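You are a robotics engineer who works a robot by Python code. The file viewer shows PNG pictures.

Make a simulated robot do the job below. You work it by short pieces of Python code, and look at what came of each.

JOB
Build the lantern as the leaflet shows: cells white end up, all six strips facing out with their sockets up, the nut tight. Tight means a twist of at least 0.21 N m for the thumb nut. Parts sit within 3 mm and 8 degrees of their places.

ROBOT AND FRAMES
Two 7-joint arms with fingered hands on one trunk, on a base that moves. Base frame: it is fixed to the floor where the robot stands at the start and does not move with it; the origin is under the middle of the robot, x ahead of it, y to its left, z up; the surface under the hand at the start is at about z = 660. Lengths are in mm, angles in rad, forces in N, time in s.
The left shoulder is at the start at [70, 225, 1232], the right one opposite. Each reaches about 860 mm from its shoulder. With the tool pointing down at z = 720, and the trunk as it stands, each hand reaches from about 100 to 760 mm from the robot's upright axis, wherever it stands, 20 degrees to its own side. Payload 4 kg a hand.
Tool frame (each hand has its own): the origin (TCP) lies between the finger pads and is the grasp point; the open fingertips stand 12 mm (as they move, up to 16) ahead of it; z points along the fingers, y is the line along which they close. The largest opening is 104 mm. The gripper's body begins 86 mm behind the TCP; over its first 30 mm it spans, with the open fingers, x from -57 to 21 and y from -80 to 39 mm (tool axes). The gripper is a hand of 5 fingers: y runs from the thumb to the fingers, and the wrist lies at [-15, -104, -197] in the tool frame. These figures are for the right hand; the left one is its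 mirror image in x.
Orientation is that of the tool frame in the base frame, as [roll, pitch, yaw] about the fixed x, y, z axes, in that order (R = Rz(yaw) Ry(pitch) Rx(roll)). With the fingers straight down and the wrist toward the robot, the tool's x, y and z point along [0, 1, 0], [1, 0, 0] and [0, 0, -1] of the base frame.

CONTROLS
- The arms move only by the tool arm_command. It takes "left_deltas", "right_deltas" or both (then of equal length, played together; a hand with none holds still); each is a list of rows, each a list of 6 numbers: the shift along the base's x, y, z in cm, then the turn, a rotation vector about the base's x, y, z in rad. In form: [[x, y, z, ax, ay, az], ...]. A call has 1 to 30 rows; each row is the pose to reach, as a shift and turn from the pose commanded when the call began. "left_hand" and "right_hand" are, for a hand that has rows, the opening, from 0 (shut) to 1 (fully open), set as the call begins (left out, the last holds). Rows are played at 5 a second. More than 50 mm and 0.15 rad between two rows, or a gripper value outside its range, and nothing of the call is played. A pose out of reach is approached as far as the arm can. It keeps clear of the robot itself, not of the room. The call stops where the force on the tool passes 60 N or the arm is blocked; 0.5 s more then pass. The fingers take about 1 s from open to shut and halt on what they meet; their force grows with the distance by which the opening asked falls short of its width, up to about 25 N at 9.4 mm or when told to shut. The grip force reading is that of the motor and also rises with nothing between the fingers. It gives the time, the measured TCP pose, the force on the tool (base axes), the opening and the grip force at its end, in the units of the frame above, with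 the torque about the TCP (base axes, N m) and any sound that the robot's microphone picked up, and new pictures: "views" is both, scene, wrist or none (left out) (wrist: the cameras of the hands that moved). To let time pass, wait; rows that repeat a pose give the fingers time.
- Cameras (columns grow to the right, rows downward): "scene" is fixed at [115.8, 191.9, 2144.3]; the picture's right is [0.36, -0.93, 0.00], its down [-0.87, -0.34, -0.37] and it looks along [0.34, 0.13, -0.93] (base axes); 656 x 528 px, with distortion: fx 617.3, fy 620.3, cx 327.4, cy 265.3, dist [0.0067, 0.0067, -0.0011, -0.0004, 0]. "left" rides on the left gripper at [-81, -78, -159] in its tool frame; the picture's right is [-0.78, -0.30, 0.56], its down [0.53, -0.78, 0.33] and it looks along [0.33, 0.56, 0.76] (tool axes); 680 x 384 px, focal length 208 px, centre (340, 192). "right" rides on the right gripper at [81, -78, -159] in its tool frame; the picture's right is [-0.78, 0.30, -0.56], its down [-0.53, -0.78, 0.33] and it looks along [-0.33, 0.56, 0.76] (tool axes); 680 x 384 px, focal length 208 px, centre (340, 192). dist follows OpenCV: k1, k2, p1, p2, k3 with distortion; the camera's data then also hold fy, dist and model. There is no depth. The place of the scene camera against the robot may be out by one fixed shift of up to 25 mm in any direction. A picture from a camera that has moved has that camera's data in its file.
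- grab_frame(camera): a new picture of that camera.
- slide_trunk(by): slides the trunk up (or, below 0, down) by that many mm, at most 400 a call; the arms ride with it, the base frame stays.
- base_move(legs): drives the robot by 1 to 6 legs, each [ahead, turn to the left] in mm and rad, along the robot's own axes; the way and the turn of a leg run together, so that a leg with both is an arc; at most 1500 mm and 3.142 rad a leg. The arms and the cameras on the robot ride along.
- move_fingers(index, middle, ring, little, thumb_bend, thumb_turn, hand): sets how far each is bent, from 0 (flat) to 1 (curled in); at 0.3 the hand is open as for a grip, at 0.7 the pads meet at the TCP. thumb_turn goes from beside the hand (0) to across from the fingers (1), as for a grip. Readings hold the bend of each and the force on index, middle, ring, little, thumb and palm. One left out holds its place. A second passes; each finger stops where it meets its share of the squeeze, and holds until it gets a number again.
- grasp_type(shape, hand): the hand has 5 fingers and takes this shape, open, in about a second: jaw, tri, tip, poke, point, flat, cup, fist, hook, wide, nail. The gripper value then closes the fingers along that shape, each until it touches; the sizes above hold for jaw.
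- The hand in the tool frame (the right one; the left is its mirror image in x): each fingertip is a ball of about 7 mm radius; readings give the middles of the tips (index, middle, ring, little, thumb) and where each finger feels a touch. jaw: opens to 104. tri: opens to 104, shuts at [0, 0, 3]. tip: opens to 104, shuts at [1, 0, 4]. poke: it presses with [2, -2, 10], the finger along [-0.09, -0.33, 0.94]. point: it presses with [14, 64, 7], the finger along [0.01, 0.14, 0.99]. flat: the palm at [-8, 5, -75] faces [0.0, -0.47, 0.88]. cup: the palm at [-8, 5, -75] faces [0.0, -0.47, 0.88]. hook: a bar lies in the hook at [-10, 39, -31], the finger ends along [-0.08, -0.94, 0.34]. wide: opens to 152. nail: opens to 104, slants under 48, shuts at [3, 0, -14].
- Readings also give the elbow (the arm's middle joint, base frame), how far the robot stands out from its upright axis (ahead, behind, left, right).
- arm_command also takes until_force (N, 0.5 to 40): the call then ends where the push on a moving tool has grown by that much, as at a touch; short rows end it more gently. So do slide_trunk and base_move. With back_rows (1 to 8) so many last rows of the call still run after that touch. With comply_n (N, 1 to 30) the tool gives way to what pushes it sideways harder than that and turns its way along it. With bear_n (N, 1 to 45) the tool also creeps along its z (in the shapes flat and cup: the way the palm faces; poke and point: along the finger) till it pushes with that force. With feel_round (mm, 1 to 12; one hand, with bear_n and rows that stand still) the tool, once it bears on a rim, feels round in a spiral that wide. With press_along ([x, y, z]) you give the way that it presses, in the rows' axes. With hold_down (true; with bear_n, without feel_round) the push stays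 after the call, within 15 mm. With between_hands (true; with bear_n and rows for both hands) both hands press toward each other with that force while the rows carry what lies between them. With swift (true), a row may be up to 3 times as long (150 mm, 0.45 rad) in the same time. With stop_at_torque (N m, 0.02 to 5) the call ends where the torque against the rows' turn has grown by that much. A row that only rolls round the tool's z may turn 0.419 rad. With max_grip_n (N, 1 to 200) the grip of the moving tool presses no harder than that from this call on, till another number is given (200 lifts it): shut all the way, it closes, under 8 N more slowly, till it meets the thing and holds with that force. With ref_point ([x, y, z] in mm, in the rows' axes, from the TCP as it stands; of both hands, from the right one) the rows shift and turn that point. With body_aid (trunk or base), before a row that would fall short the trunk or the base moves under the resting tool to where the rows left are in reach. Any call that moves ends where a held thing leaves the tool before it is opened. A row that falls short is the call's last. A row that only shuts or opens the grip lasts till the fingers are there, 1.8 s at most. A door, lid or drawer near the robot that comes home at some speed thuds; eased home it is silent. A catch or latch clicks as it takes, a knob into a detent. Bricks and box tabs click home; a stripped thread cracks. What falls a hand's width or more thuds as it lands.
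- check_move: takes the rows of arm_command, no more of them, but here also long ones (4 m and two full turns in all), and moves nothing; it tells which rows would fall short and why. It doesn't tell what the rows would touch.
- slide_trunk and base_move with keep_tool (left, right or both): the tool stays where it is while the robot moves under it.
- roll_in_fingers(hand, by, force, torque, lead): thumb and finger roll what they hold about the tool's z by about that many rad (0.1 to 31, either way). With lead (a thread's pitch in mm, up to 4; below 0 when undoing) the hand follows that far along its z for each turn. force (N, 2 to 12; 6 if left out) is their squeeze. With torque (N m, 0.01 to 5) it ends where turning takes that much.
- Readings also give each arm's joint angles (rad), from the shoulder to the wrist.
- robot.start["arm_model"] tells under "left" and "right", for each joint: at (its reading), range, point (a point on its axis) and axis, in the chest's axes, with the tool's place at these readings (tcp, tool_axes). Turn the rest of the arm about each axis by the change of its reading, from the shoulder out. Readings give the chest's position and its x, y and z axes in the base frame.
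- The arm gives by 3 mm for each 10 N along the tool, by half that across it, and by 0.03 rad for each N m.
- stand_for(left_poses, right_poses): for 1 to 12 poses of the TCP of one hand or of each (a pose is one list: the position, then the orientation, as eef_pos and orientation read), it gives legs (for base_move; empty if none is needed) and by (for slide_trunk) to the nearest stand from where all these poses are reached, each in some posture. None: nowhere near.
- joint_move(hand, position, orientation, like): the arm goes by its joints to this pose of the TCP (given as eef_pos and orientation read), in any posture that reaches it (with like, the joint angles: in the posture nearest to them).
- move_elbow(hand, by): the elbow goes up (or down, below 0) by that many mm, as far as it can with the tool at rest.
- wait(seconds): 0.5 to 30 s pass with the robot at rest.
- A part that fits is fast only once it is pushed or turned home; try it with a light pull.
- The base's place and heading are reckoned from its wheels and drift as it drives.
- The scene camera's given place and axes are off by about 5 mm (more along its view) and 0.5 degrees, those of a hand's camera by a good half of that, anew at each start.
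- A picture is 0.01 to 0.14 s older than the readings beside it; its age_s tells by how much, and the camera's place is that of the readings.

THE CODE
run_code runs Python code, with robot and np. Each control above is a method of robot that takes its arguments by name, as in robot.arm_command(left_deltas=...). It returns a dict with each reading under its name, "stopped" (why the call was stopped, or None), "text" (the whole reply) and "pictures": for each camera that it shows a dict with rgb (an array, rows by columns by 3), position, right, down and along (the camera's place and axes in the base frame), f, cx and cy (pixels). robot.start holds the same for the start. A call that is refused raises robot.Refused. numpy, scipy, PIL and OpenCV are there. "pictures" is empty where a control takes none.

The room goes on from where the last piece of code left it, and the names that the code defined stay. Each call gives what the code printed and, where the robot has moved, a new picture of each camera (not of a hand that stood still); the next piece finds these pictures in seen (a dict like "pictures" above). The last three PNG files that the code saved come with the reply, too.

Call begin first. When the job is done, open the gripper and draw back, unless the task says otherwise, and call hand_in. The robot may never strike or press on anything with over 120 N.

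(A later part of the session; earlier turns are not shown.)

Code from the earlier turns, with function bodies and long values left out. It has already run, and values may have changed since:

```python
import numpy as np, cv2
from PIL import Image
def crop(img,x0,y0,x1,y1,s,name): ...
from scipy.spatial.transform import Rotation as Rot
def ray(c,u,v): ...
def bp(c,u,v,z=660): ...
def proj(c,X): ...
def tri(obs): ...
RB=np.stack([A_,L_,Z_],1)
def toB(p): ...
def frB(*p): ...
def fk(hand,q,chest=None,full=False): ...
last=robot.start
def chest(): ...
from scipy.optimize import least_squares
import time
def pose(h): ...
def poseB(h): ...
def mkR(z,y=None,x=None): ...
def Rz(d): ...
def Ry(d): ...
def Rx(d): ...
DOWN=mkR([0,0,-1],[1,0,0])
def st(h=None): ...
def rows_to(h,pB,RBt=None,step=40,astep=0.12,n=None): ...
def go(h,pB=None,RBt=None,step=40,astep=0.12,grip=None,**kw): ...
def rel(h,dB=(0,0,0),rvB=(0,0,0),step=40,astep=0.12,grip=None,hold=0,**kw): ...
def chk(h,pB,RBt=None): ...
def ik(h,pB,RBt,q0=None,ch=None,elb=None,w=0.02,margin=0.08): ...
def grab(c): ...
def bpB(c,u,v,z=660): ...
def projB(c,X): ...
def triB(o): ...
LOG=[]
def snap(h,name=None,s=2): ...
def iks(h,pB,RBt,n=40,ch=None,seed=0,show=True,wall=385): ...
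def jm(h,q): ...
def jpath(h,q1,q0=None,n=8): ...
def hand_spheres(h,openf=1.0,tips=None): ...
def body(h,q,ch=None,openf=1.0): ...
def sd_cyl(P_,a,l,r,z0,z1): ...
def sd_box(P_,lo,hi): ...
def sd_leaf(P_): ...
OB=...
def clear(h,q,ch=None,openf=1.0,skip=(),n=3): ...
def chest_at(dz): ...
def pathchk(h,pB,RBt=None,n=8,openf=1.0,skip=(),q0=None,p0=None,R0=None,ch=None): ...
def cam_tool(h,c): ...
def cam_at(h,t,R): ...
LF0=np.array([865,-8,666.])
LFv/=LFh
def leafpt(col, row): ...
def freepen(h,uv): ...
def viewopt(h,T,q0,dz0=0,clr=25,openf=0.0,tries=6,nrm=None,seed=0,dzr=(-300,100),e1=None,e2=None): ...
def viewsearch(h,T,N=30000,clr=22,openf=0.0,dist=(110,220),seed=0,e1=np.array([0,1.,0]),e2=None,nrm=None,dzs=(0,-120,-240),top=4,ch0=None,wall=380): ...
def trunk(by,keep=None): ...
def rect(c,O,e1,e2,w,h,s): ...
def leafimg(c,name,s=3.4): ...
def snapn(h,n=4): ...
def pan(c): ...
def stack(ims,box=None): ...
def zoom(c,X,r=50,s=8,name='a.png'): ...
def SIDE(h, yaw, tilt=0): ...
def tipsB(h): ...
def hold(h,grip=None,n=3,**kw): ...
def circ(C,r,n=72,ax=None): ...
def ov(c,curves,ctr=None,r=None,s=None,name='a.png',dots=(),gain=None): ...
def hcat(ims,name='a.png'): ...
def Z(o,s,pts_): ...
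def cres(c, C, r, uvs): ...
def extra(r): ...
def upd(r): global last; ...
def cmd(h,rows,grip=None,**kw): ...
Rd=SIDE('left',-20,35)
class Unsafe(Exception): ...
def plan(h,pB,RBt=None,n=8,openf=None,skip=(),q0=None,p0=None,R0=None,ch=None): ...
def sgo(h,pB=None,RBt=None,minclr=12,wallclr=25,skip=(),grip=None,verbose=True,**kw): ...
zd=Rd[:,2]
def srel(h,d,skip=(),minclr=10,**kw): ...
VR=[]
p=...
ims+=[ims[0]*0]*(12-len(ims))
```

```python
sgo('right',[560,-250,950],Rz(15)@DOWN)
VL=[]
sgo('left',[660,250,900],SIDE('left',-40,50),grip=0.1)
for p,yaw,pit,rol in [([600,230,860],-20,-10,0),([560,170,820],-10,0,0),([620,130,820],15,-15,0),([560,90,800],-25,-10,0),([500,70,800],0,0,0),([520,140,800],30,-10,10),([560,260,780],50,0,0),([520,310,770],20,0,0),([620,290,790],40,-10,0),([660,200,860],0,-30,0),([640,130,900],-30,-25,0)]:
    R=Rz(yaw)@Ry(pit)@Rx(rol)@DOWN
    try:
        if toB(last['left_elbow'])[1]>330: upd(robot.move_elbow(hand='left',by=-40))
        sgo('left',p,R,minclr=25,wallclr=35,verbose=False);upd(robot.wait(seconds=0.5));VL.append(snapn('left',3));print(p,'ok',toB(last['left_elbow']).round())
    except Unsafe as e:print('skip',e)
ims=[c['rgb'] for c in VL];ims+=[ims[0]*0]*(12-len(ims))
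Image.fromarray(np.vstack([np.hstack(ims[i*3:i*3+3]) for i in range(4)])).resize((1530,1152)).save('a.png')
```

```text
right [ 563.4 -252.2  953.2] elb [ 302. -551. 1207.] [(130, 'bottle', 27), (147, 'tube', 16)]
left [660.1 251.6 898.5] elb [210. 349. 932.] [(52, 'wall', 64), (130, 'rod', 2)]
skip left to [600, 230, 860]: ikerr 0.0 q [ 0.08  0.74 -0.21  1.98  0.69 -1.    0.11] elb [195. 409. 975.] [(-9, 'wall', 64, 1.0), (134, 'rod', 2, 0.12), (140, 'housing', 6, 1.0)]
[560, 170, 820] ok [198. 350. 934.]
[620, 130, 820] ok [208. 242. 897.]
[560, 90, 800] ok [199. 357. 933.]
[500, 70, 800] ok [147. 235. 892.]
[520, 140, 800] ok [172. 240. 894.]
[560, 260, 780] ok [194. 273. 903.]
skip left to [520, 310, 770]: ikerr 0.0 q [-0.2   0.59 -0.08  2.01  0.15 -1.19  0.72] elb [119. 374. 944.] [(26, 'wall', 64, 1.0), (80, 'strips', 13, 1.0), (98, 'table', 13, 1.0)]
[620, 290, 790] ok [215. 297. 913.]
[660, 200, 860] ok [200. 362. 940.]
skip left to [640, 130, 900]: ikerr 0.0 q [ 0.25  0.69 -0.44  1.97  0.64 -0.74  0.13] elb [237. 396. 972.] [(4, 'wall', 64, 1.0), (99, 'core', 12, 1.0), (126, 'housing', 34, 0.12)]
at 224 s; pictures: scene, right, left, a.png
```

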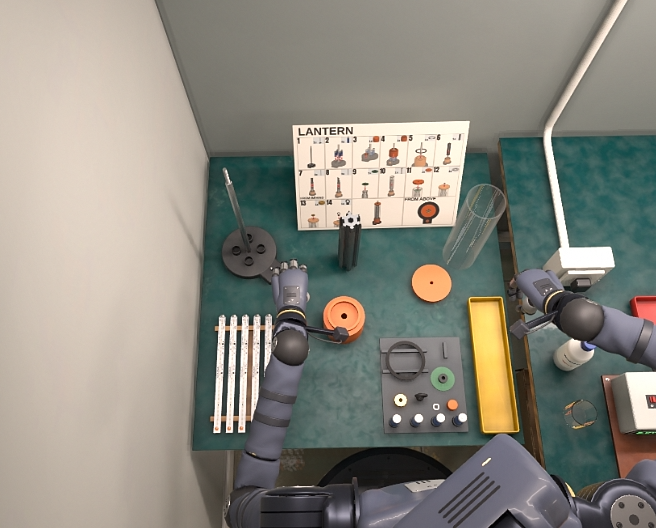

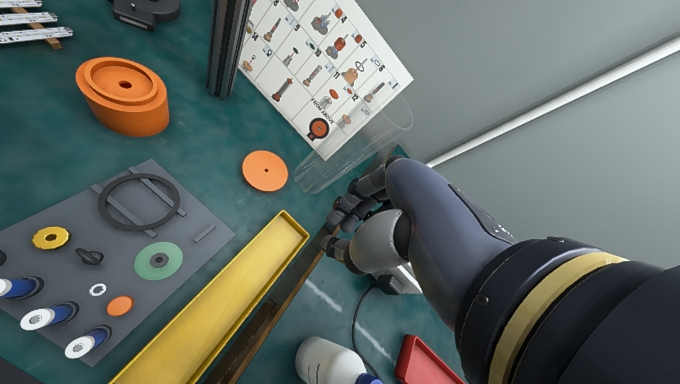

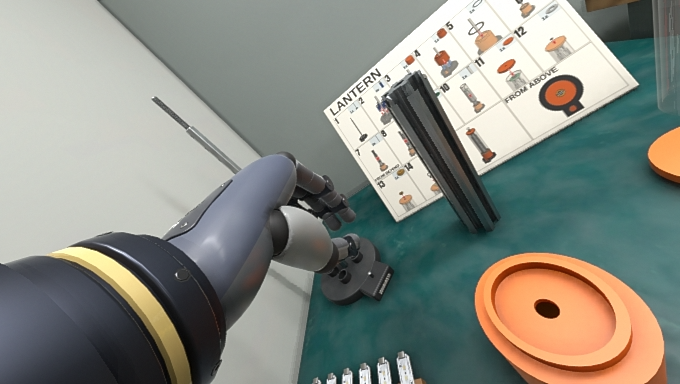

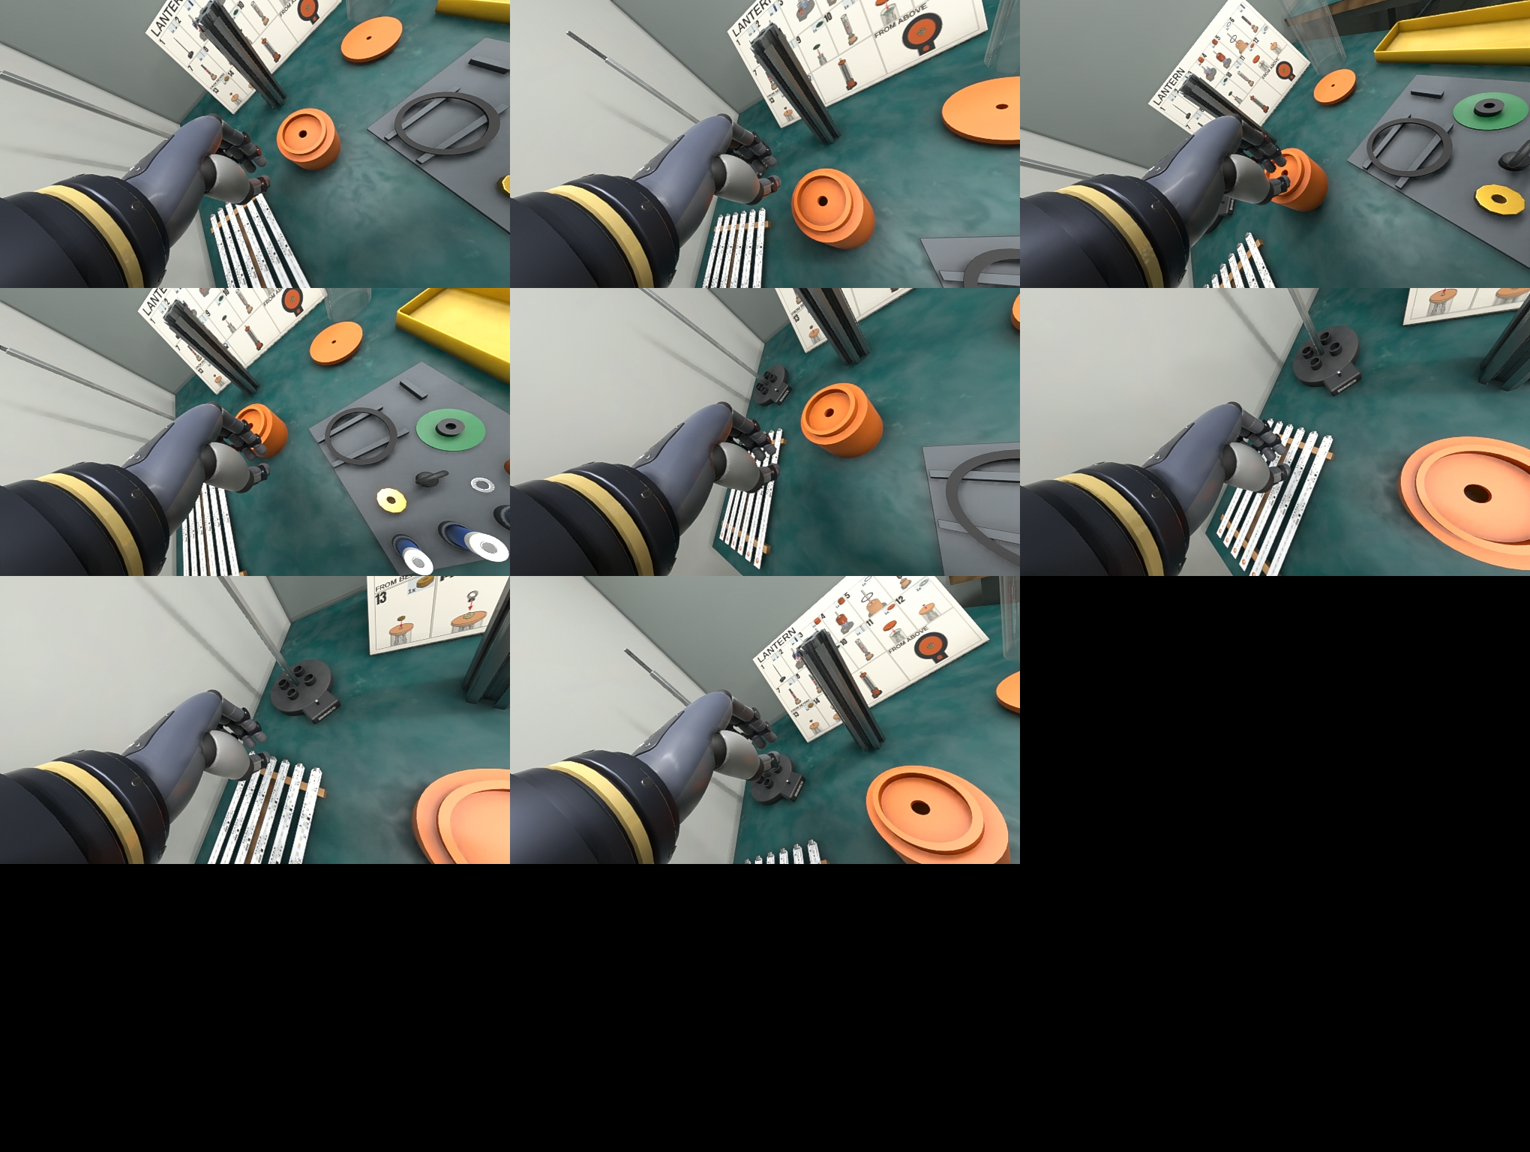

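```python
def rect(c,O,e1,e2,w,h,s,img=None,mask=False):
    xs,ys=np.meshgrid((np.arange(int(round(w*s)))+.5)/s,(np.arange(int(round(h*s)))+.5)/s)
    X=np.array(O)+xs[...,None]*np.array(e1)+ys[...,None]*np.array(e2)
    uv=(projB(c,X.reshape(-1,3)).reshape(xs.shape+(2,))-0.5).astype(np.float32)
    return cv2.remap(c['rgb'] if img is None else img,uv[...,0],uv[...,1],cv2.INTER_NEAREST if mask else cv2.INTER_CUBIC)
HM=np.full((384,680),255,np.uint8)
cv2.fillPoly(HM,[np.array([[680,250],[560,228],[510,228],[440,165],[395,148],[340,180],[318,215],[315,260],[360,282],[420,275],[450,330],[455,384],[680,384]])],0)
HMs={'right':HM,'left':HM[:,::-1].copy()}
# nominal mounts from the given data
def meanmount(h):
    L=[cam_tool(h,c) for c in LOG if c['hand']==h];return np.mean([l[0] for l in L],0),Rot.from_matrix([l[1] for l in L]).mean().as_matrix()
NOM={h:meanmount(h) for h in('left','right')};print(NOM)
for h in NOM:NOM[h]=(np.array([81. if h=='right' else -81,-78,-159]),NOM[h][1])
def toolpose(c):
    if 'tp' in c:return c['tp']
    p0,M0=NOM[c['hand']];Mc=Rot.from_matrix(np.stack([c['right'],c['down'],c['along']],1)).as_matrix();R1=Mc@M0.T;t1=c['position']-R1@p0
    t2,R2=c['pose'];c['tp']=((t1+t2)/2,Rot.from_matrix([R1,R2]).mean().as_matrix());c['dd']=(t1-t2,np.degrees(Rot.from_matrix(R1@R2.T).as_rotvec()));return c['tp']
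VIEWS=VR+VL
for c in VIEWS:toolpose(c)
print(np.std([c['dd'][0] for c in VIEWS],0),np.mean([c['dd'][0] for c in VIEWS],0),np.std([c['dd'][1] for c in VIEWS],0))
LM=[]
ey=np.array([0,-1.,0])
for i in range(12):
    for j in range(7):LM.append((LF0+[0,185-33*i,0]+LFv*(30+38*j),ey,-LFv,16))
ex=np.array([-1.,0,0])
for X in [(712,-133,674),(612,95,735),(419,-36,672),(401,-120,664),(469,-142,674),(404,-157,680),(369,-19,728),(369,-69,728),(369,-119,728),(369,-169,728),(565,13,663),(565,-190,663),(345,13,663),(345,-190,663),(542,-152,667),(545,-5,668),(485,-5,668),(545,-105,668),(485,-105,668),(630,250,672),(630,280,672),(630,310,672),(358,250,672),(358,280,672),(600,240,670),(385,240,670)]:
    LM.append((np.array(X,float),ey,ex,13))
for a in range(360,860,50):
    for l in range(-150,260,50):
        if not(a<600 and l<50) and not(a<660 and l>200):LM.append((np.array([a,l,660.]),ey,ex,24))
def matchLM(views,LM,srch=9,thr=0.8):
    obs=[];G=[cv2.cvtColor(c['rgb'],cv2.COLOR_RGB2GRAY).astype(np.float32) for c in views];s=2
    for k,(X,e1,e2,hs) in enumerate(LM):
        cand=[]
        for i,c in enumerate(views):
            if (frB(X)-c['position'])@c['along']<40:continue
            H=hs+srch;O=X-H*e1-H*e2
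            m=rect(c,X-(hs+3)*e1-(hs+3)*e2,e1,e2,2*hs+6,2*hs+6,0.5,HMs[c['hand']],True)
            if m.min()==0:continue
            u=projB(c,X);sv=np.linalg.svd(np.stack([projB(c,X+e1)-u,projB(c,X+e2)-u]))[1][1]
            if sv<0.25:continue
            cand.append((sv,i,rect(c,O,e1,e2,2*H,2*H,s,G[i])))
        if len(cand)<3:continue
        cand.sort(key=lambda t:-t[0]);best=[]
        for ref in cand[:3]:
            o=[(k,ref[1],projB(views[ref[1]],X),1.)]
            for sv,i,im in cand:
                if i==ref[1]:continue
                sg=max(0.5,0.45*s/min(sv,ref[0]));bp_=lambda im,g:cv2.GaussianBlur(im,(0,0),g)-cv2.GaussianBlur(im,(0,0),14)
                T_=bp_(ref[2],sg)[srch*s:-srch*s,srch*s:-srch*s]
                if T_.std()<0.8:continue
                m=cv2.matchTemplate(bp_(im,sg*0.7),T_,cv2.TM_CCOEFF_NORMED);y,x=np.unravel_index(m.argmax(),m.shape)
                if m[y,x]<thr or min(x,y)==0 or max(x,y)==len(m)-1:continue
                hx=2*m[y,x]-m[y,x-1]-m[y,x+1];hy=2*m[y,x]-m[y-1,x]-m[y+1,x]
                if min(hx,hy)<0.002:continue
                dx=(x+0.5*(m[y,x+1]-m[y,x-1])/hx)/s-srch;dy=(y+0.5*(m[y+1,x]-m[y-1,x])/hy)/s-srch
                o.append((k,i,projB(views[i],X+dx*e1+dy*e2),m[y,x]))
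            if len(o)>len(best):best=o
        if len(best)>=3:obs+=best
    return obs
t0=time.time();OBS=matchLM(VIEWS,LM);print(len(OBS),len(set(o[0] for o in OBS)),np.bincount([o[1] for o in OBS]),time.time()-t0)
print(sorted(set(o[0] for o in OBS)))
```

```text
{'left': (array([ -81.06,  -78.27, -158.58]), array([[-0.78,  0.53,  0.33],
       [-0.3 , -0.78,  0.56],
       [ 0.56,  0.33,  0.76]])), 'right': (array([  80.43,  -78.67, -160.01]), array([[-0.78, -0.53, -0.33],
       [ 0.3 , -0.78,  0.56],
       [-0.56,  0.33,  0.76]]))}
[0.92 0.95 0.93] [ 0.22 -0.5   0.5 ] [0.07 0.05 0.07]
1057 140 [74 38 76 64 51 60 70 77 41 82 46 51 49 82 64 35 15 15 67] 20.369406938552856
[0, 1, 2, 3, 4, 6, 7, 8, 9, 10, 11, 13, 20, 25, 27, 28, 29, 30, 31, 32, 33, 34, 35, 36, 37, 38, 39, 40, 41, 42, 43, 44, 45, 46, 47, 48, 50, 51, 52, 53, 54, 55, 56, 57, 58, 59, 60, 61, 62, 63, 64, 65, 66, 67, 68, 69, 70, 71, 72, 73, 74, 75, 76, 79, 80, 81, 82, 83, 84, 85, 86, 87, 88, 89, 90, 91, 92, 94, 95, 98, 99, 100, 101, 102, 103, 104, 105, 108, 109, 110, 111, 112, 113, 114, 115, 116, 117, 118, 119, 120, 121, 122, 123, 124, 125, 126, 129, 130, 131, 132, 133, 138, 139, 140, 141, 145, 146, 147, 148, 149, 150, 151, 154, 155, 156, 157, 158, 159, 160, 161, 162, 163, 164, 165, 166, 167, 168, 171, 172, 173]
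at 224 s; pictures: none, as the robot has not moved
```

```python
from scipy.sparse import lil_matrix
def BA(views,OBS,LM,sig=0.35,verbose=True):
    ks=sorted(set(o[0] for o in OBS));ki={k:i for i,k in enumerate(ks)};nv=len(views)
    I=np.array([o[1] for o in OBS]);K=np.array([ki[o[0]] for o in OBS]);UV=np.array([o[2] for o in OBS]);X0=frB(np.array([LM[k][0] for k in ks]))
    hi=np.array([c['hand']=='right' for c in views]).astype(int);T0=np.array([toolpose(c)[0] for c in views]);R0=np.array([toolpose(c)[1] for c in views])
    def unpack(x):
        m=x[:12].reshape(2,6);d=x[12:12+6*nv].reshape(nv,6);X=X0+x[12+6*nv:].reshape(-1,3)
        mp=np.array([NOM[h][0]+m[j,:3] for j,h in enumerate(['left','right'])]);mM=np.array([Rot.from_rotvec(np.radians(m[j,3:])).as_matrix()@NOM[h][1] for j,h in enumerate(['left','right'])])
        R=Rot.from_rotvec(np.radians(d[:,3:])).as_matrix()@R0;C=T0+d[:,:3]+np.einsum('nij,nj->ni',R,mp[hi]);M=R@mM[hi]
        return m,d,X,C,M,mp,mM
    def f(x):
        m,d,X,C,M,_,_=unpack(x);D=np.einsum('ni,nij->nj',X[K]-C[I],M[I]);e=(np.c_[340+207.7*D[:,0]/D[:,2],192+207.7*D[:,1]/D[:,2]]-UV)/sig
        n=np.linalg.norm(e,axis=1,keepdims=True);e=e*np.sqrt(np.log1p(n**2/2)*2)/np.maximum(n,1e-9)
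        return np.r_[e.ravel(),(d/[.47,.47,.47,.06,.06,.06]).ravel(),(m/[3,3,3,.4,.4,.4]).ravel(),((X-X0)/15).ravel()]
    N=12+6*nv+3*len(ks);no=len(OBS);S=lil_matrix((2*no+N,N),dtype=int)
    for j in range(no):
        for r_ in (2*j,2*j+1):S[r_,6*hi[I[j]]:6*hi[I[j]]+6]=1;S[r_,12+6*I[j]:18+6*I[j]]=1;S[r_,12+6*nv+3*K[j]:15+6*nv+3*K[j]]=1
    for j in range(6*nv):S[2*no+j,12+j]=1
    for j in range(12):S[2*no+6*nv+j,j]=1
    for j in range(3*len(ks)):S[2*no+6*nv+12+j,12+6*nv+j]=1
    from scipy.optimize._numdiff import approx_derivative,group_columns
    S=S.tocsr();gr=group_columns(S);x=np.zeros(N)
    for it in range(25):
        J=approx_derivative(f,x,method='2-point',abs_step=1e-5,sparsity=(S,gr));H=(J.T@J).toarray();dx=np.linalg.solve(H,-J.T@f(x));x+=dx
        if abs(dx).max()<0.01:break
    m,d,X,C,M,mp,mM=unpack(x);D=np.einsum('ni,nij->nj',X[K]-C[I],M[I]);e=np.linalg.norm(np.c_[340+207.7*D[:,0]/D[:,2],192+207.7*D[:,1]/D[:,2]]-UV,axis=1)
    sd=np.sqrt(np.diag(np.linalg.inv(H)))
    print('it',it,'px median',np.median(e),'90%',np.percentile(e,90));print('mounts',m,'sd',sd[:12]);print('pose dev',d.std(0))
    return dict(ks=ks,X=toB(X),C=C,M=M,mp=mp,mM=mM,d=d,e=e)
t0=time.time();B1=BA(VIEWS,OBS,LM);print(time.time()-t0)
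tb=np.array([x for k,x in zip(B1['ks'],B1['X']) if k>=110]);print('table z',np.percentile(tb[:,2],[10,25,50,75,90]))
for k,x in zip(B1['ks'],B1['X']):
    if 84<=k<110:print(k,LM[k][0],x)
print(B1['d'])
```

```text
it 24 px median 48.05882755159338 90% 73.84189134239188
mounts [[ -2.14 -18.4   -5.34   2.58  -1.22  -1.93]
 [ 16.59   6.7  -49.65  -5.77  -0.78  -2.51]] sd [1.82 1.71 1.93 0.26 0.22 0.22 1.83 1.65 2.11 0.28 0.23 0.22]
pose dev [0.18 0.2  0.14 0.01 0.02 0.02]
1.9621212482452393
table z [634.82 645.44 651.07 659.9  675.5 ]
84 [ 712. -133.  674.] [ 722.92 -189.49  695.98]
85 [612.  95. 735.] [628.28  32.3  714.87]
86 [419. -36. 672.] [374.49  13.65 673.53]
87 [ 401. -120.  664.] [ 374.92 -124.94  663.77]
88 [ 469. -142.  674.] [ 426.22 -152.61  668.54]
89 [ 404. -157.  680.] [ 389.38 -129.13  671.04]
90 [369. -19. 728.] [418.25   4.74 711.38]
91 [369. -69. 728.] [370.06 -25.88 729.64]
92 [ 369. -119.  728.] [373.07 -84.2  719.71]
94 [565.  13. 663.] [503.75  49.32 638.66]
95 [ 565. -190.  663.] [ 573.66 -151.79  646.1 ]
98 [ 542. -152.  667.] [ 591.02 -151.5   673.86]
99 [545.  -5. 668.] [492.97  14.91 652.25]
100 [485.  -5. 668.] [427.12  -6.95 655.22]
101 [ 545. -105.  668.] [ 496.03 -108.74  652.08]
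102 [ 485. -105.  668.] [549.17 -89.52 671.29]
103 [630. 250. 672.] [622.45 206.63 633.98]
104 [630. 280. 672.] [602.18 250.01 635.35]
105 [630. 310. 672.] [615.22 289.59 644.32]
108 [600. 240. 670.] [614.77 237.4  654.43]
109 [385. 240. 670.] [391.67 285.24 688.66]
[[ 0.12  0.03  0.09  0.   -0.01 -0.  ]
 [ 0.26 -0.09  0.1   0.   -0.01 -0.01]
 [ 0.06 -0.09  0.15  0.01 -0.02  0.  ]
 [ 0.01  0.01  0.27  0.01 -0.02  0.01]
 [ 0.   -0.    0.04  0.   -0.    0.  ]
 [ 0.18 -0.01  0.17  0.   -0.02 -0.  ]
 [-0.2   0.33 -0.06  0.    0.01  0.03]
 [-0.06  0.1   0.09  0.01 -0.    0.01]
 [ 0.02 -0.08  0.08 -0.   -0.    0.  ]
 [-0.29  0.01  0.11  0.01 -0.01  0.01]
 [ 0.06  0.09  0.1   0.01 -0.01  0.01]
 [ 0.09  0.32  0.    0.02  0.    0.02]
 [ 0.22 -0.48  0.24 -0.01 -0.03 -0.04]
 [-0.19  0.5  -0.32  0.01  0.04  0.05]
 [-0.16  0.05 -0.07 -0.    0.01  0.02]
 [ 0.06 -0.13  0.02 -0.   -0.   -0.01]
 [ 0.41  0.06  0.22  0.   -0.02 -0.  ]
 [-0.27 -0.01 -0.08 -0.    0.01 -0.  ]
 [-0.05 -0.21 -0.07 -0.01  0.01 -0.02]]
at 224 s; pictures: none, as the robot has not moved
```

```python
from scipy.optimize._numdiff import approx_derivative,group_columns
def BA(views,OBS,LM,sig=0.35):
    ks=sorted(set(o[0] for o in OBS));ki={k:i for i,k in enumerate(ks)};nv=len(views)
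    I=np.array([o[1] for o in OBS]);K=np.array([ki[o[0]] for o in OBS]);UV=np.array([o[2] for o in OBS]);X0=frB(np.array([LM[k][0] for k in ks]))
    hi=np.array([c['hand']=='right' for c in views]).astype(int);T0=np.array([toolpose(c)[0] for c in views]);R0=np.array([toolpose(c)[1] for c in views])
    def unpack(x):
        m=x[:12].reshape(2,6);d=x[12:12+6*nv].reshape(nv,6);X=X0+x[12+6*nv:].reshape(-1,3)
        mp=np.array([NOM[h][0]+m[j,:3] for j,h in enumerate(['left','right'])]);mM=np.array([Rot.from_rotvec(np.radians(m[j,3:])).as_matrix()@NOM[h][1] for j,h in enumerate(['left','right'])])
        R=Rot.from_rotvec(np.radians(d[:,3:])).as_matrix()@R0;C=T0+d[:,:3]+np.einsum('nij,nj->ni',R,mp[hi]);M=R@mM[hi]
        return m,d,X,C,M,mp,mM
    def pe(x):
        m,d,X,C,M,_,_=unpack(x);D=np.einsum('ni,nij->nj',X[K]-C[I],M[I]);return np.c_[340+207.7*D[:,0]/D[:,2],192+207.7*D[:,1]/D[:,2]]-UV
    w=np.ones((len(OBS),1))
    def f(x):
        return np.r_[(pe(x)/sig*w).ravel(),(x[12:12+6*nv].reshape(nv,6)/[.47,.47,.47,.06,.06,.06]).ravel(),(x[:12].reshape(2,6)/[3,3,3,.4,.4,.4]).ravel(),x[12+6*nv:]/15]
    N=12+6*nv+3*len(ks);no=len(OBS);S=lil_matrix((2*no+N,N),dtype=int)
    for j in range(no):
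        for r_ in (2*j,2*j+1):S[r_,6*hi[I[j]]:6*hi[I[j]]+6]=1;S[r_,12+6*I[j]:18+6*I[j]]=1;S[r_,12+6*nv+3*K[j]:15+6*nv+3*K[j]]=1
    for j in range(6*nv):S[2*no+j,12+j]=1
    for j in range(12):S[2*no+6*nv+j,j]=1
    for j in range(3*len(ks)):S[2*no+6*nv+12+j,12+6*nv+j]=1
    S=S.tocsr();gr=group_columns(S);x=np.zeros(N)
    for it in range(30):
        n=np.linalg.norm(pe(x),axis=1,keepdims=True);w=1/np.sqrt(1+(n/max(0.5,4*0.7**it))**2)
        J=approx_derivative(f,x,method='2-point',abs_step=1e-5,sparsity=(S,gr));H=(J.T@J).toarray();dx=np.linalg.solve(H,-J.T@f(x));x+=dx
    m,d,X,C,M,mp,mM=unpack(x);e=np.linalg.norm(pe(x),axis=1);sd=np.sqrt(np.diag(np.linalg.inv(H)))
    print('px median',np.median(e),'90%',np.percentile(e,90));print('mounts',m,'sd',sd[:12]);print('pose dev',d.std(0))
    return dict(ks=ks,X=toB(X),C=C,M=M,mp=mp,mM=mM,d=d,e=e)
B1=BA(VIEWS,OBS,LM)
tb=np.array([x for k,x in zip(B1['ks'],B1['X']) if k>=110]);print('table z',np.percentile(tb[:,2],[10,25,50,75,90]))
for k,x in zip(B1['ks'],B1['X']):
    if 84<=k<110:print(k,LM[k][0],x)
print(B1['d'])
```

```text
px median 0.06809003614329287 90% 0.24201037614274207
mounts [[ 1.87 -1.31 -2.04  0.1  -0.05 -0.02]
 [ 1.82 -1.01 -3.46 -0.02  0.03  0.09]] sd [0.36 0.37 0.51 0.05 0.05 0.05 0.33 0.33 0.49 0.05 0.04 0.05]
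pose dev [0.36 0.36 0.33 0.02 0.02 0.03]
table z [659.26 659.44 659.72 660.31 676.23]
84 [ 712. -133.  674.] [ 710.02 -133.86  677.56]
85 [612.  95. 735.] [611.93  94.17 731.5 ]
86 [419. -36. 672.] [416.62 -31.14 680.08]
87 [ 401. -120.  664.] [ 399.21 -118.46  666.15]
88 [ 469. -142.  674.] [ 466.49 -140.34  678.58]
89 [ 404. -157.  680.] [ 402.01 -155.46  682.23]
90 [369. -19. 728.] [368.3  -16.92 729.02]
91 [369. -69. 728.] [366.89 -66.99 729.41]
92 [ 369. -119.  728.] [ 366.79 -117.37  729.46]
94 [565.  13. 663.] [561.42  14.77 666.11]
95 [ 565. -190.  663.] [ 563.93 -187.48  665.66]
98 [ 542. -152.  667.] [ 540.95 -149.11  672.85]
99 [545.  -5. 668.] [540.05  -3.49 675.62]
100 [485.  -5. 668.] [481.6   -3.87 674.77]
101 [ 545. -105.  668.] [ 539.82 -102.03  676.64]
102 [ 485. -105.  668.] [ 483.88 -102.48  673.05]
103 [630. 250. 672.] [627.02 250.44 671.85]
104 [630. 280. 672.] [627.01 280.38 672.44]
105 [630. 310. 672.] [627.05 310.84 672.02]
108 [600. 240. 670.] [596.63 240.09 671.25]
109 [385. 240. 670.] [383.85 242.96 671.79]
[[ 0.32  0.01  0.09 -0.01  0.01  0.01]
 [ 0.14  0.22 -0.07  0.   -0.    0.  ]
 [ 0.43 -0.83  0.18 -0.02 -0.04  0.03]
 [-0.46  0.03  0.26  0.01 -0.   -0.04]
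 [-0.39  0.07 -0.16 -0.02  0.02  0.03]
 [ 0.04 -0.12  0.4   0.04  0.   -0.02]
 [-0.64 -0.02  0.02 -0.    0.04  0.01]
 [ 0.44  0.45 -0.2   0.   -0.01  0.  ]
 [ 0.2  -0.17 -0.28  0.   -0.01 -0.04]
 [ 0.13  0.04 -0.61 -0.04  0.02 -0.02]
 [ 0.25  0.44  0.22  0.03 -0.03  0.01]
 [ 0.46  0.23 -0.66  0.    0.01  0.  ]
 [-0.14 -0.3  -0.13 -0.01  0.   -0.02]
 [-0.54 -0.35 -0.03  0.05  0.03 -0.02]
 [ 0.08  0.23  0.   -0.01 -0.01  0.07]
 [-0.57  0.78  0.51  0.03 -0.   -0.05]
 [ 0.3  -0.14 -0.41 -0.    0.01 -0.01]
 [-0.24 -0.21  0.14 -0.   -0.   -0.01]
 [-0.01 -0.57  0.59 -0.05 -0.04  0.01]]
at 224 s; pictures: none, as the robot has not moved
```

```python
MNT={'left':(B1['mp'][0],B1['mM'][0]),'right':(B1['mp'][1],B1['mM'][1])}
def setcam(c,C,M): c['position']=np.array(C);c['right']=M[:,0].copy();c['down']=M[:,1].copy();c['along']=M[:,2].copy()
for i,c in enumerate(VIEWS):setcam(c,B1['C'][i],B1['M'][i]);c['gray']=cv2.cvtColor(c['rgb'],cv2.COLOR_RGB2GRAY).astype(np.float32)
MAP=[]
for k,X in zip(B1['ks'],B1['X']):
    if 84<=k<110 and k not in(94,95,98):continue
    if k>=110 and abs(X[2]-659.7)>1.5:continue
    oo=[(o,e) for o,e in zip(OBS,B1['e']) if o[0]==k and e<0.3]
    if len(oo)<4:continue
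    _,e1,e2,hs=LM[k];best=None
    for o,e in oo:
        c=VIEWS[o[1]];u=projB(c,X);sv=np.linalg.svd(np.stack([projB(c,X+e1)-u,projB(c,X+e2)-u]))[1][1]
        if best is None or sv>best[0]:best=(sv,c)
    H=hs+8;MAP.append((X,e1,e2,hs,best[0],rect(best[1],X-H*e1-H*e2,e1,e2,2*H,2*H,2,best[1]['gray'])))
print(len(MAP))
def localize(c,srch=6,thr=0.85,prior=(.5,.06),verbose=False):
    G=cv2.cvtColor(c['rgb'],cv2.COLOR_RGB2GRAY).astype(np.float32);s=2;o=[];Hh,Ww=G.shape
    for X,e1,e2,hs,sv0,ref in MAP:
        if (frB(X)-c['position'])@c['along']<40:continue
        cs=projB(c,[X+a*(hs+2)*e1+b*(hs+2)*e2 for a in(-1,1) for b in(-1,1)])
        if cs.min()<1 or cs[:,0].max()>Ww-1 or cs[:,1].max()>Hh-1:continue
        if 'hand' in c and HMs[c['hand']][cs[:,1].astype(int),cs[:,0].astype(int)].min()==0:continue
        u=projB(c,X);sv=np.linalg.svd(np.stack([projB(c,X+e1)-u,projB(c,X+e2)-u]))[1][1]
        if sv<0.2:continue
        H=hs+srch;im=rect(c,X-H*e1-H*e2,e1,e2,2*H,2*H,s,G);sg=max(0.5,0.45*s/min(sv,sv0));bp_=lambda im,g:cv2.GaussianBlur(im,(0,0),g)-cv2.GaussianBlur(im,(0,0),14)
        m=cv2.matchTemplate(bp_(im,sg*0.7),bp_(ref,sg)[16:-16,16:-16],cv2.TM_CCOEFF_NORMED);y,x=np.unravel_index(m.argmax(),m.shape)
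        if m[y,x]<thr or min(x,y)==0 or max(x,y)==len(m)-1:continue
        hx=2*m[y,x]-m[y,x-1]-m[y,x+1];hy=2*m[y,x]-m[y-1,x]-m[y+1,x]
        if min(hx,hy)<0.002:continue
        dx=(x+0.5*(m[y,x+1]-m[y,x-1])/hx)/s-srch;dy=(y+0.5*(m[y+1,x]-m[y-1,x])/hy)/s-srch
        o.append(np.r_[X,projB(c,X+dx*e1+dy*e2)])
    c['nloc']=len(o)
    if len(o)<5:
        if verbose:print('loc: few',len(o))
        return c
    o=np.array(o);C0=c['position'].copy();M0=np.stack([c['right'],c['down'],c['along']],1);d=dict(c)
    def pe(x):setcam(d,C0+x[:3],Rot.from_rotvec(np.radians(x[3:])).as_matrix()@M0);return projB(d,o[:,:3])-o[:,3:]
    x=np.zeros(6)
    for it in range(6):
        w=1/np.sqrt(1+(np.linalg.norm(pe(x),axis=1,keepdims=True)/max(0.3,3*0.5**it))**2)
        x=least_squares(lambda x:np.r_[(pe(x)*w/0.2).ravel(),x[:3]/prior[0],x[3:]/prior[1]],x).x
    e=np.linalg.norm(pe(x),axis=1);setcam(c,d['position'],np.stack([d['right'],d['down'],d['along']],1))
    if 'hand' in c:
        p,M=MNT[c['hand']];R=np.stack([c['right'],c['down'],c['along']],1)@M.T;c['tool']=(toB(c['position']-R@p),RB.T@R)
    if verbose:print('loc n',len(o),'med',np.median(e).round(2),'shift',x)
    return c
def shot(h,n=2,loc=True,verbose=False):
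    c=snapn(h,n)
    if h=='scene':
        setcam(c,*SCN);return c
    t,R=toolpose(c);p,M=MNT[h];setcam(c,t+R@p,R@M);c['tool']=(toB(t),RB.T@R)
    if loc:localize(c,verbose=verbose)
    return c
sc=snapn('scene',4);sc['cx']=sc['cx'];localize(sc,srch=22,thr=0.75,prior=(20,1),verbose=True);localize(sc,srch=6,thr=0.8,prior=(20,1),verbose=True)
SCN=(sc['position'].copy(),np.stack([sc['right'],sc['down'],sc['along']],1))
t0=time.time();c=shot('right',verbose=True);print(c['tool'][0],poseB('right')[0]);c=shot('left',verbose=True);print(c['tool'][0],poseB('left')[0],time.time()-t0)
HO=[611.9,94.2]
cv=[circ(HO+[660],52),circ(HO+[728],52),circ(HO+[738],42),circ(HO+[738],35),circ(HO+[731.5],7)]
hcat([ov(v,cv,name=None,s=4) for v in (VR[4],VL[4],VR[10])])
```

```text
94
loc n 71 med 0.11 shift [-14.01  10.85  15.98   0.09  -0.24  -0.05]
loc n 69 med 0.09 shift [-0.7   0.02 -0.37  0.   -0.03 -0.01]
loc n 60 med 0.09 shift [ 0.15 -0.43 -0.39 -0.01  0.01 -0.01]
[ 561.54 -252.93  952.3 ] [ 561.15 -252.16  951.9 ]
loc n 50 med 0.04 shift [-0.07 -0.4   0.6  -0.03 -0.04 -0.01]
[658.55 200.41 859.31] [659.02 199.95 858.5 ] 3.3057942390441895
at 224 s; pictures: a.png
```

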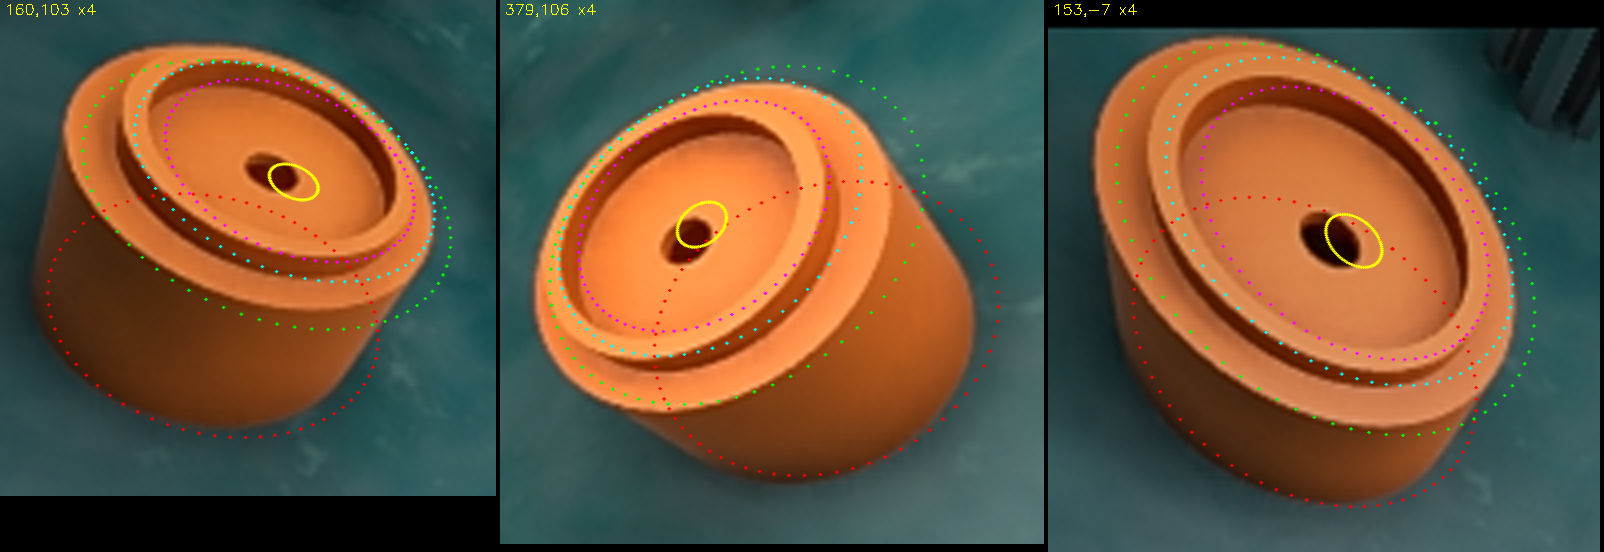

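```python
from scipy.ndimage import map_coordinates
def edges_along(c,Pw,Pn,srch,pol=0,minmag=4):
    # Pw: 3D points, Pn: 3D neighbours along the curve; returns idx, edge uv, normal
    uv=np.atleast_2d(projB(c,Pw));t=np.atleast_2d(projB(c,Pn))-uv;t/=np.linalg.norm(t,axis=1,keepdims=True)+1e-9;n=np.c_[t[:,1],-t[:,0]]
    H,W=c['rgb'].shape[:2];ok=(uv[:,0]>srch+2)&(uv[:,0]<W-srch-2)&(uv[:,1]>srch+2)&(uv[:,1]<H-srch-2)&((frB(Pw)-c['position'])@c['along']>20)
    s=np.arange(-srch-.5,srch+.51,0.25);S=uv[:,None]+s[None,:,None]*n[:,None]
    if 'f32' not in c:c['f32']=c['rgb'].astype(np.float32)
    V=np.stack([map_coordinates(c['f32'][...,k],[S[...,1]-.5,S[...,0]-.5],order=1,mode='nearest') for k in range(3)],-1)
    Gm=np.linalg.norm(V[:,4:]-V[:,:-4],axis=2);s2=s[2:-2];Gw=Gm*np.exp(-(s2/(1.5*srch))**2)
    j=Gw.argmax(1);ok&=(Gm[np.arange(len(j)),j]>minmag)&(j>0)&(j<len(s2)-1)
    off=np.zeros(len(j))
    for i in np.where(ok)[0]:
        a,b=max(0,j[i]-4),min(len(s2),j[i]+5);w=np.maximum(Gm[i,a:b]-0.6*Gm[i,j[i]],0);off[i]=(w*s2[a:b]).sum()/w.sum()
    return ok,uv+off[:,None]*n,n
def fitmodel(views,model,x0,srch=(3,2,1.5,1.2),sig0=None,verbose=True,minmag=4,usemask=True):
    # model(x,c) -> (points, neighbours)
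    x=np.array(x0,float);x0=x.copy();sig0=np.full(len(x),10.) if sig0 is None else np.array(sig0,float)
    for sr in srch:
        D=[]
        for c in views:
            Pw,Pn,vis=model(x,c);ok,e,n=edges_along(c,Pw,Pn,sr,minmag=minmag);ok&=vis
            if usemask and 'hand' in c:
                ok&=HMs[c['hand']][np.clip(e[:,1],0,383).astype(int),np.clip(e[:,0],0,679).astype(int)]>0
            D.append((c,ok,e,n))
        def f(x):
            return np.r_[np.concatenate([((np.atleast_2d(projB(c,model(x,c)[0]))-e)*n).sum(1)[ok] for c,ok,e,n in D]),(x-x0)/sig0*0.3]
        s=least_squares(f,x,loss='cauchy',f_scale=0.25*sr,x_scale=1.0);x=s.x
    if verbose:print('fit',x,'n',[int(d[1].sum()) for d in D],'med',np.median(np.abs(s.fun[:-len(x)])).round(2))
    return x
def cmodel(parts,n=48):
    # parts: list of fn(x)->(C,r,side) side: 0 all, 1 near half, -1 far half
    def m(x,c):
        Pw=[];Pn=[];V=[];t=np.linspace(0,2*np.pi,n,endpoint=False);cp=toB(c['position'])
        for C,r,side in parts(x):
            C=np.array(C,float);u=np.c_[np.cos(t),np.sin(t),0*t];P_=C+r*u;Pw.append(P_);Pn.append(C+r*np.c_[np.cos(t+.01),np.sin(t+.01),0*t])
            d=cp-P_;d[:,2]=0;f=(d*u).sum(1)/np.linalg.norm(d,axis=1);V.append(np.ones(n,bool) if side==0 else f*side>0.15)
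        return np.vstack(Pw),np.vstack(Pn),np.concatenate(V)
    return m
X,e=triB([(VR[4],228,146),(VL[4],425.5,166.5),(VR[10],223.75,53)]);print(X,e)
hp=lambda x:[([x[0],x[1],659.7],x[2],1),([x[0],x[1],x[3]],x[2],1),([x[0],x[1],x[4]],x[5],0),([x[0],x[1],x[4]],x[6],0),([x[0],x[1],x[7]],x[8],0)]
xh=fitmodel([VR[i] for i in(0,2,3,4,5,9,10)]+[VL[i] for i in (0,1,4,7)],cmodel(hp),[X[0],X[1],52,X[2],X[2]+7,41,35,X[2],7])
cv=[circ(C,r) for C,r,_ in hp(xh)]
hcat([ov(v,cv,name=None,s=4) for v in (VR[4],VL[4],VR[10])])
```

```text
[607.17  98.31 731.85] [array([0.1, 0.1]), array([-0.1, -0.1]), array([-0. ,  0.1])]
fit [607.33  98.44  49.99 731.09 742.39  39.48  33.86 731.56   7.28] n [176, 180, 180, 178, 172, 176, 169, 162, 171, 175, 150] med 0.12
at 224 s; pictures: a.png
```

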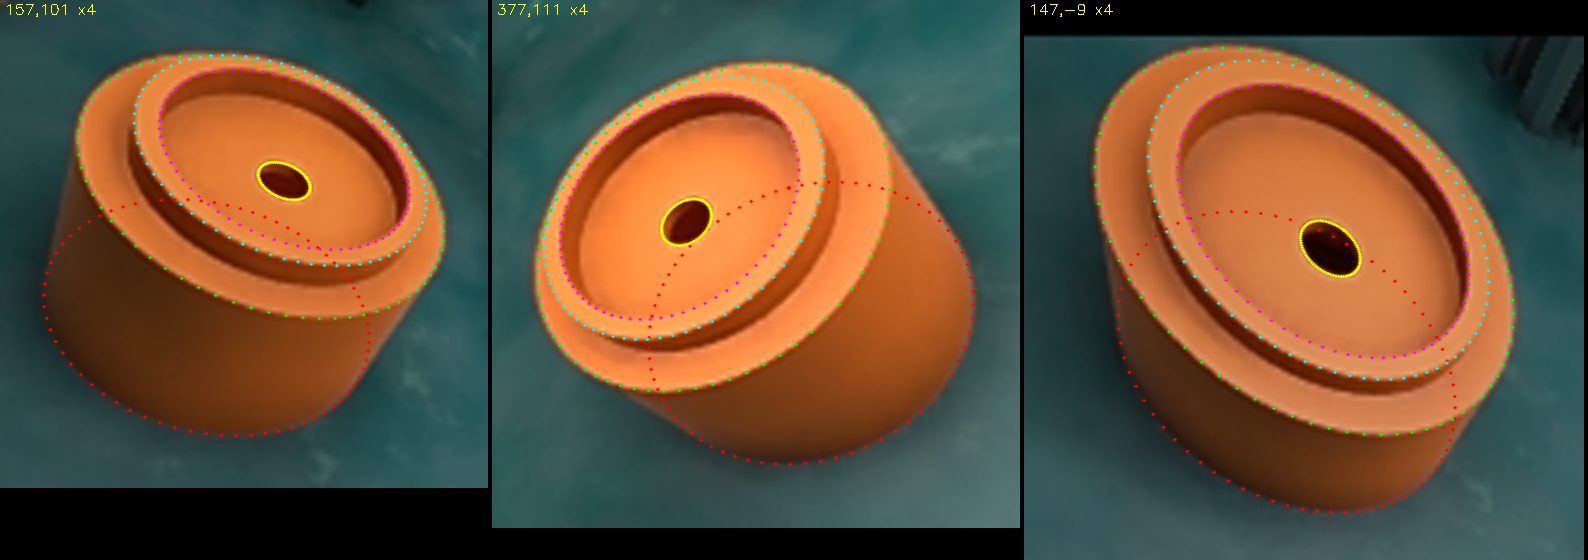

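```python
MV=[VR[i] for i in(0,1,2,3,10)]+[VL[3]]
ZM=664.
CELL=[]
for l in (-17,-67,-117,-167):
    f=lambda x:[([x[0],x[1],x[2]],x[3],0)]
    CELL.append(fitmodel([VR[i] for i in(2,3,10,9)]+[VL[3]],cmodel(f),[367,l,729.4,9.2],sig0=[5,5,3,2]))
fb=lambda x:[([x[0],x[1],x[2]],x[3],0)]
xb=fitmodel(MV,cmodel(fb),[402,-155.5,682,10])
fn=lambda x:[([x[0],x[1],x[2]],x[3],0),([x[0],x[1],x[2]],x[4],0)]
xn=fitmodel(MV,cmodel(fn),[416.6,-31,679,13,3.5]);xw=fitmodel(MV,cmodel(fn),[399,-118.5,666,7,3.3],srch=(2,1.5,1.2))
fg=lambda x:[([x[0],x[1],x[2]],x[3],0),([x[0],x[1],x[4]],x[5],0),([x[0],x[1],x[4]],x[6],0)]
xg=fitmodel(MV,cmodel(fg),[466.5,-140.3,667,27,677,9,3.5],srch=(3,2,1.5,1.2))
xr=fitmodel([VR[i] for i in(0,1,2,3,4,10)]+[VL[0],VL[2],VL[3]],cmodel(fn),[511,-51,679,46,39.5])
xc=fitmodel([VR[i] for i in(0,1,6,7,10)]+[VL[0],VL[2],VL[3]],cmodel(fn),[708,-132,677,48,3.5])
cv=[circ(x[:3],x[3],24) for x in CELL+[xb]]+[circ(C,r,24) for f,x in((fn,xn),(fn,xw),(fg,xg),(fn,xr)) for C,r,_ in f(x)]
ov(VR[1],cv,ctr=(165,265),r=135,s=5,name='a.png');ov(VR[3],cv,ctr=(200,260),r=125,s=5,name='b.png')
hcat([ov(v,[circ(C,r) for C,r,_ in fn(xc)],name=None,s=6) for v in (VR[1],VR[6],VL[0])],'c.png')
```

```text
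fit [365.66 -16.53 726.48   7.88] n [27, 33, 28, 26, 22] med 0.48
fit [365.99 -66.28 728.63   7.71] n [29, 33, 26, 0, 18] med 0.43
fit [ 366.54 -115.66  731.04    8.04] n [20, 28, 30, 0, 0] med 0.46
fit [ 365.43 -164.4   729.82    6.87] n [32, 3, 44, 0, 0] med 0.4
fit [ 398.8  -153.4   682.91   11.54] n [42, 48, 48, 48, 48, 0] med 0.09
fit [412.59 -31.26 680.24  14.36   4.43] n [95, 96, 96, 96, 96, 96] med 0.14
fit [ 398.69 -117.51  667.59    6.21    3.24] n [70, 72, 68, 60, 79, 71] med 0.38
fit [ 463.01 -137.78  669.14   28.94  678.69   11.01    4.24] n [144, 140, 143, 139, 37, 144] med 0.13
fit [508.21 -49.71 679.39  48.03  40.17] n [94, 89, 88, 91, 86, 94, 96, 93, 91] med 0.13
fit [ 706.86 -130.46  677.52   50.46    3.87] n [96, 96, 92, 96, 96, 96, 96, 96] med 0.1
at 224 s; pictures: a.png, b.png, c.png
```

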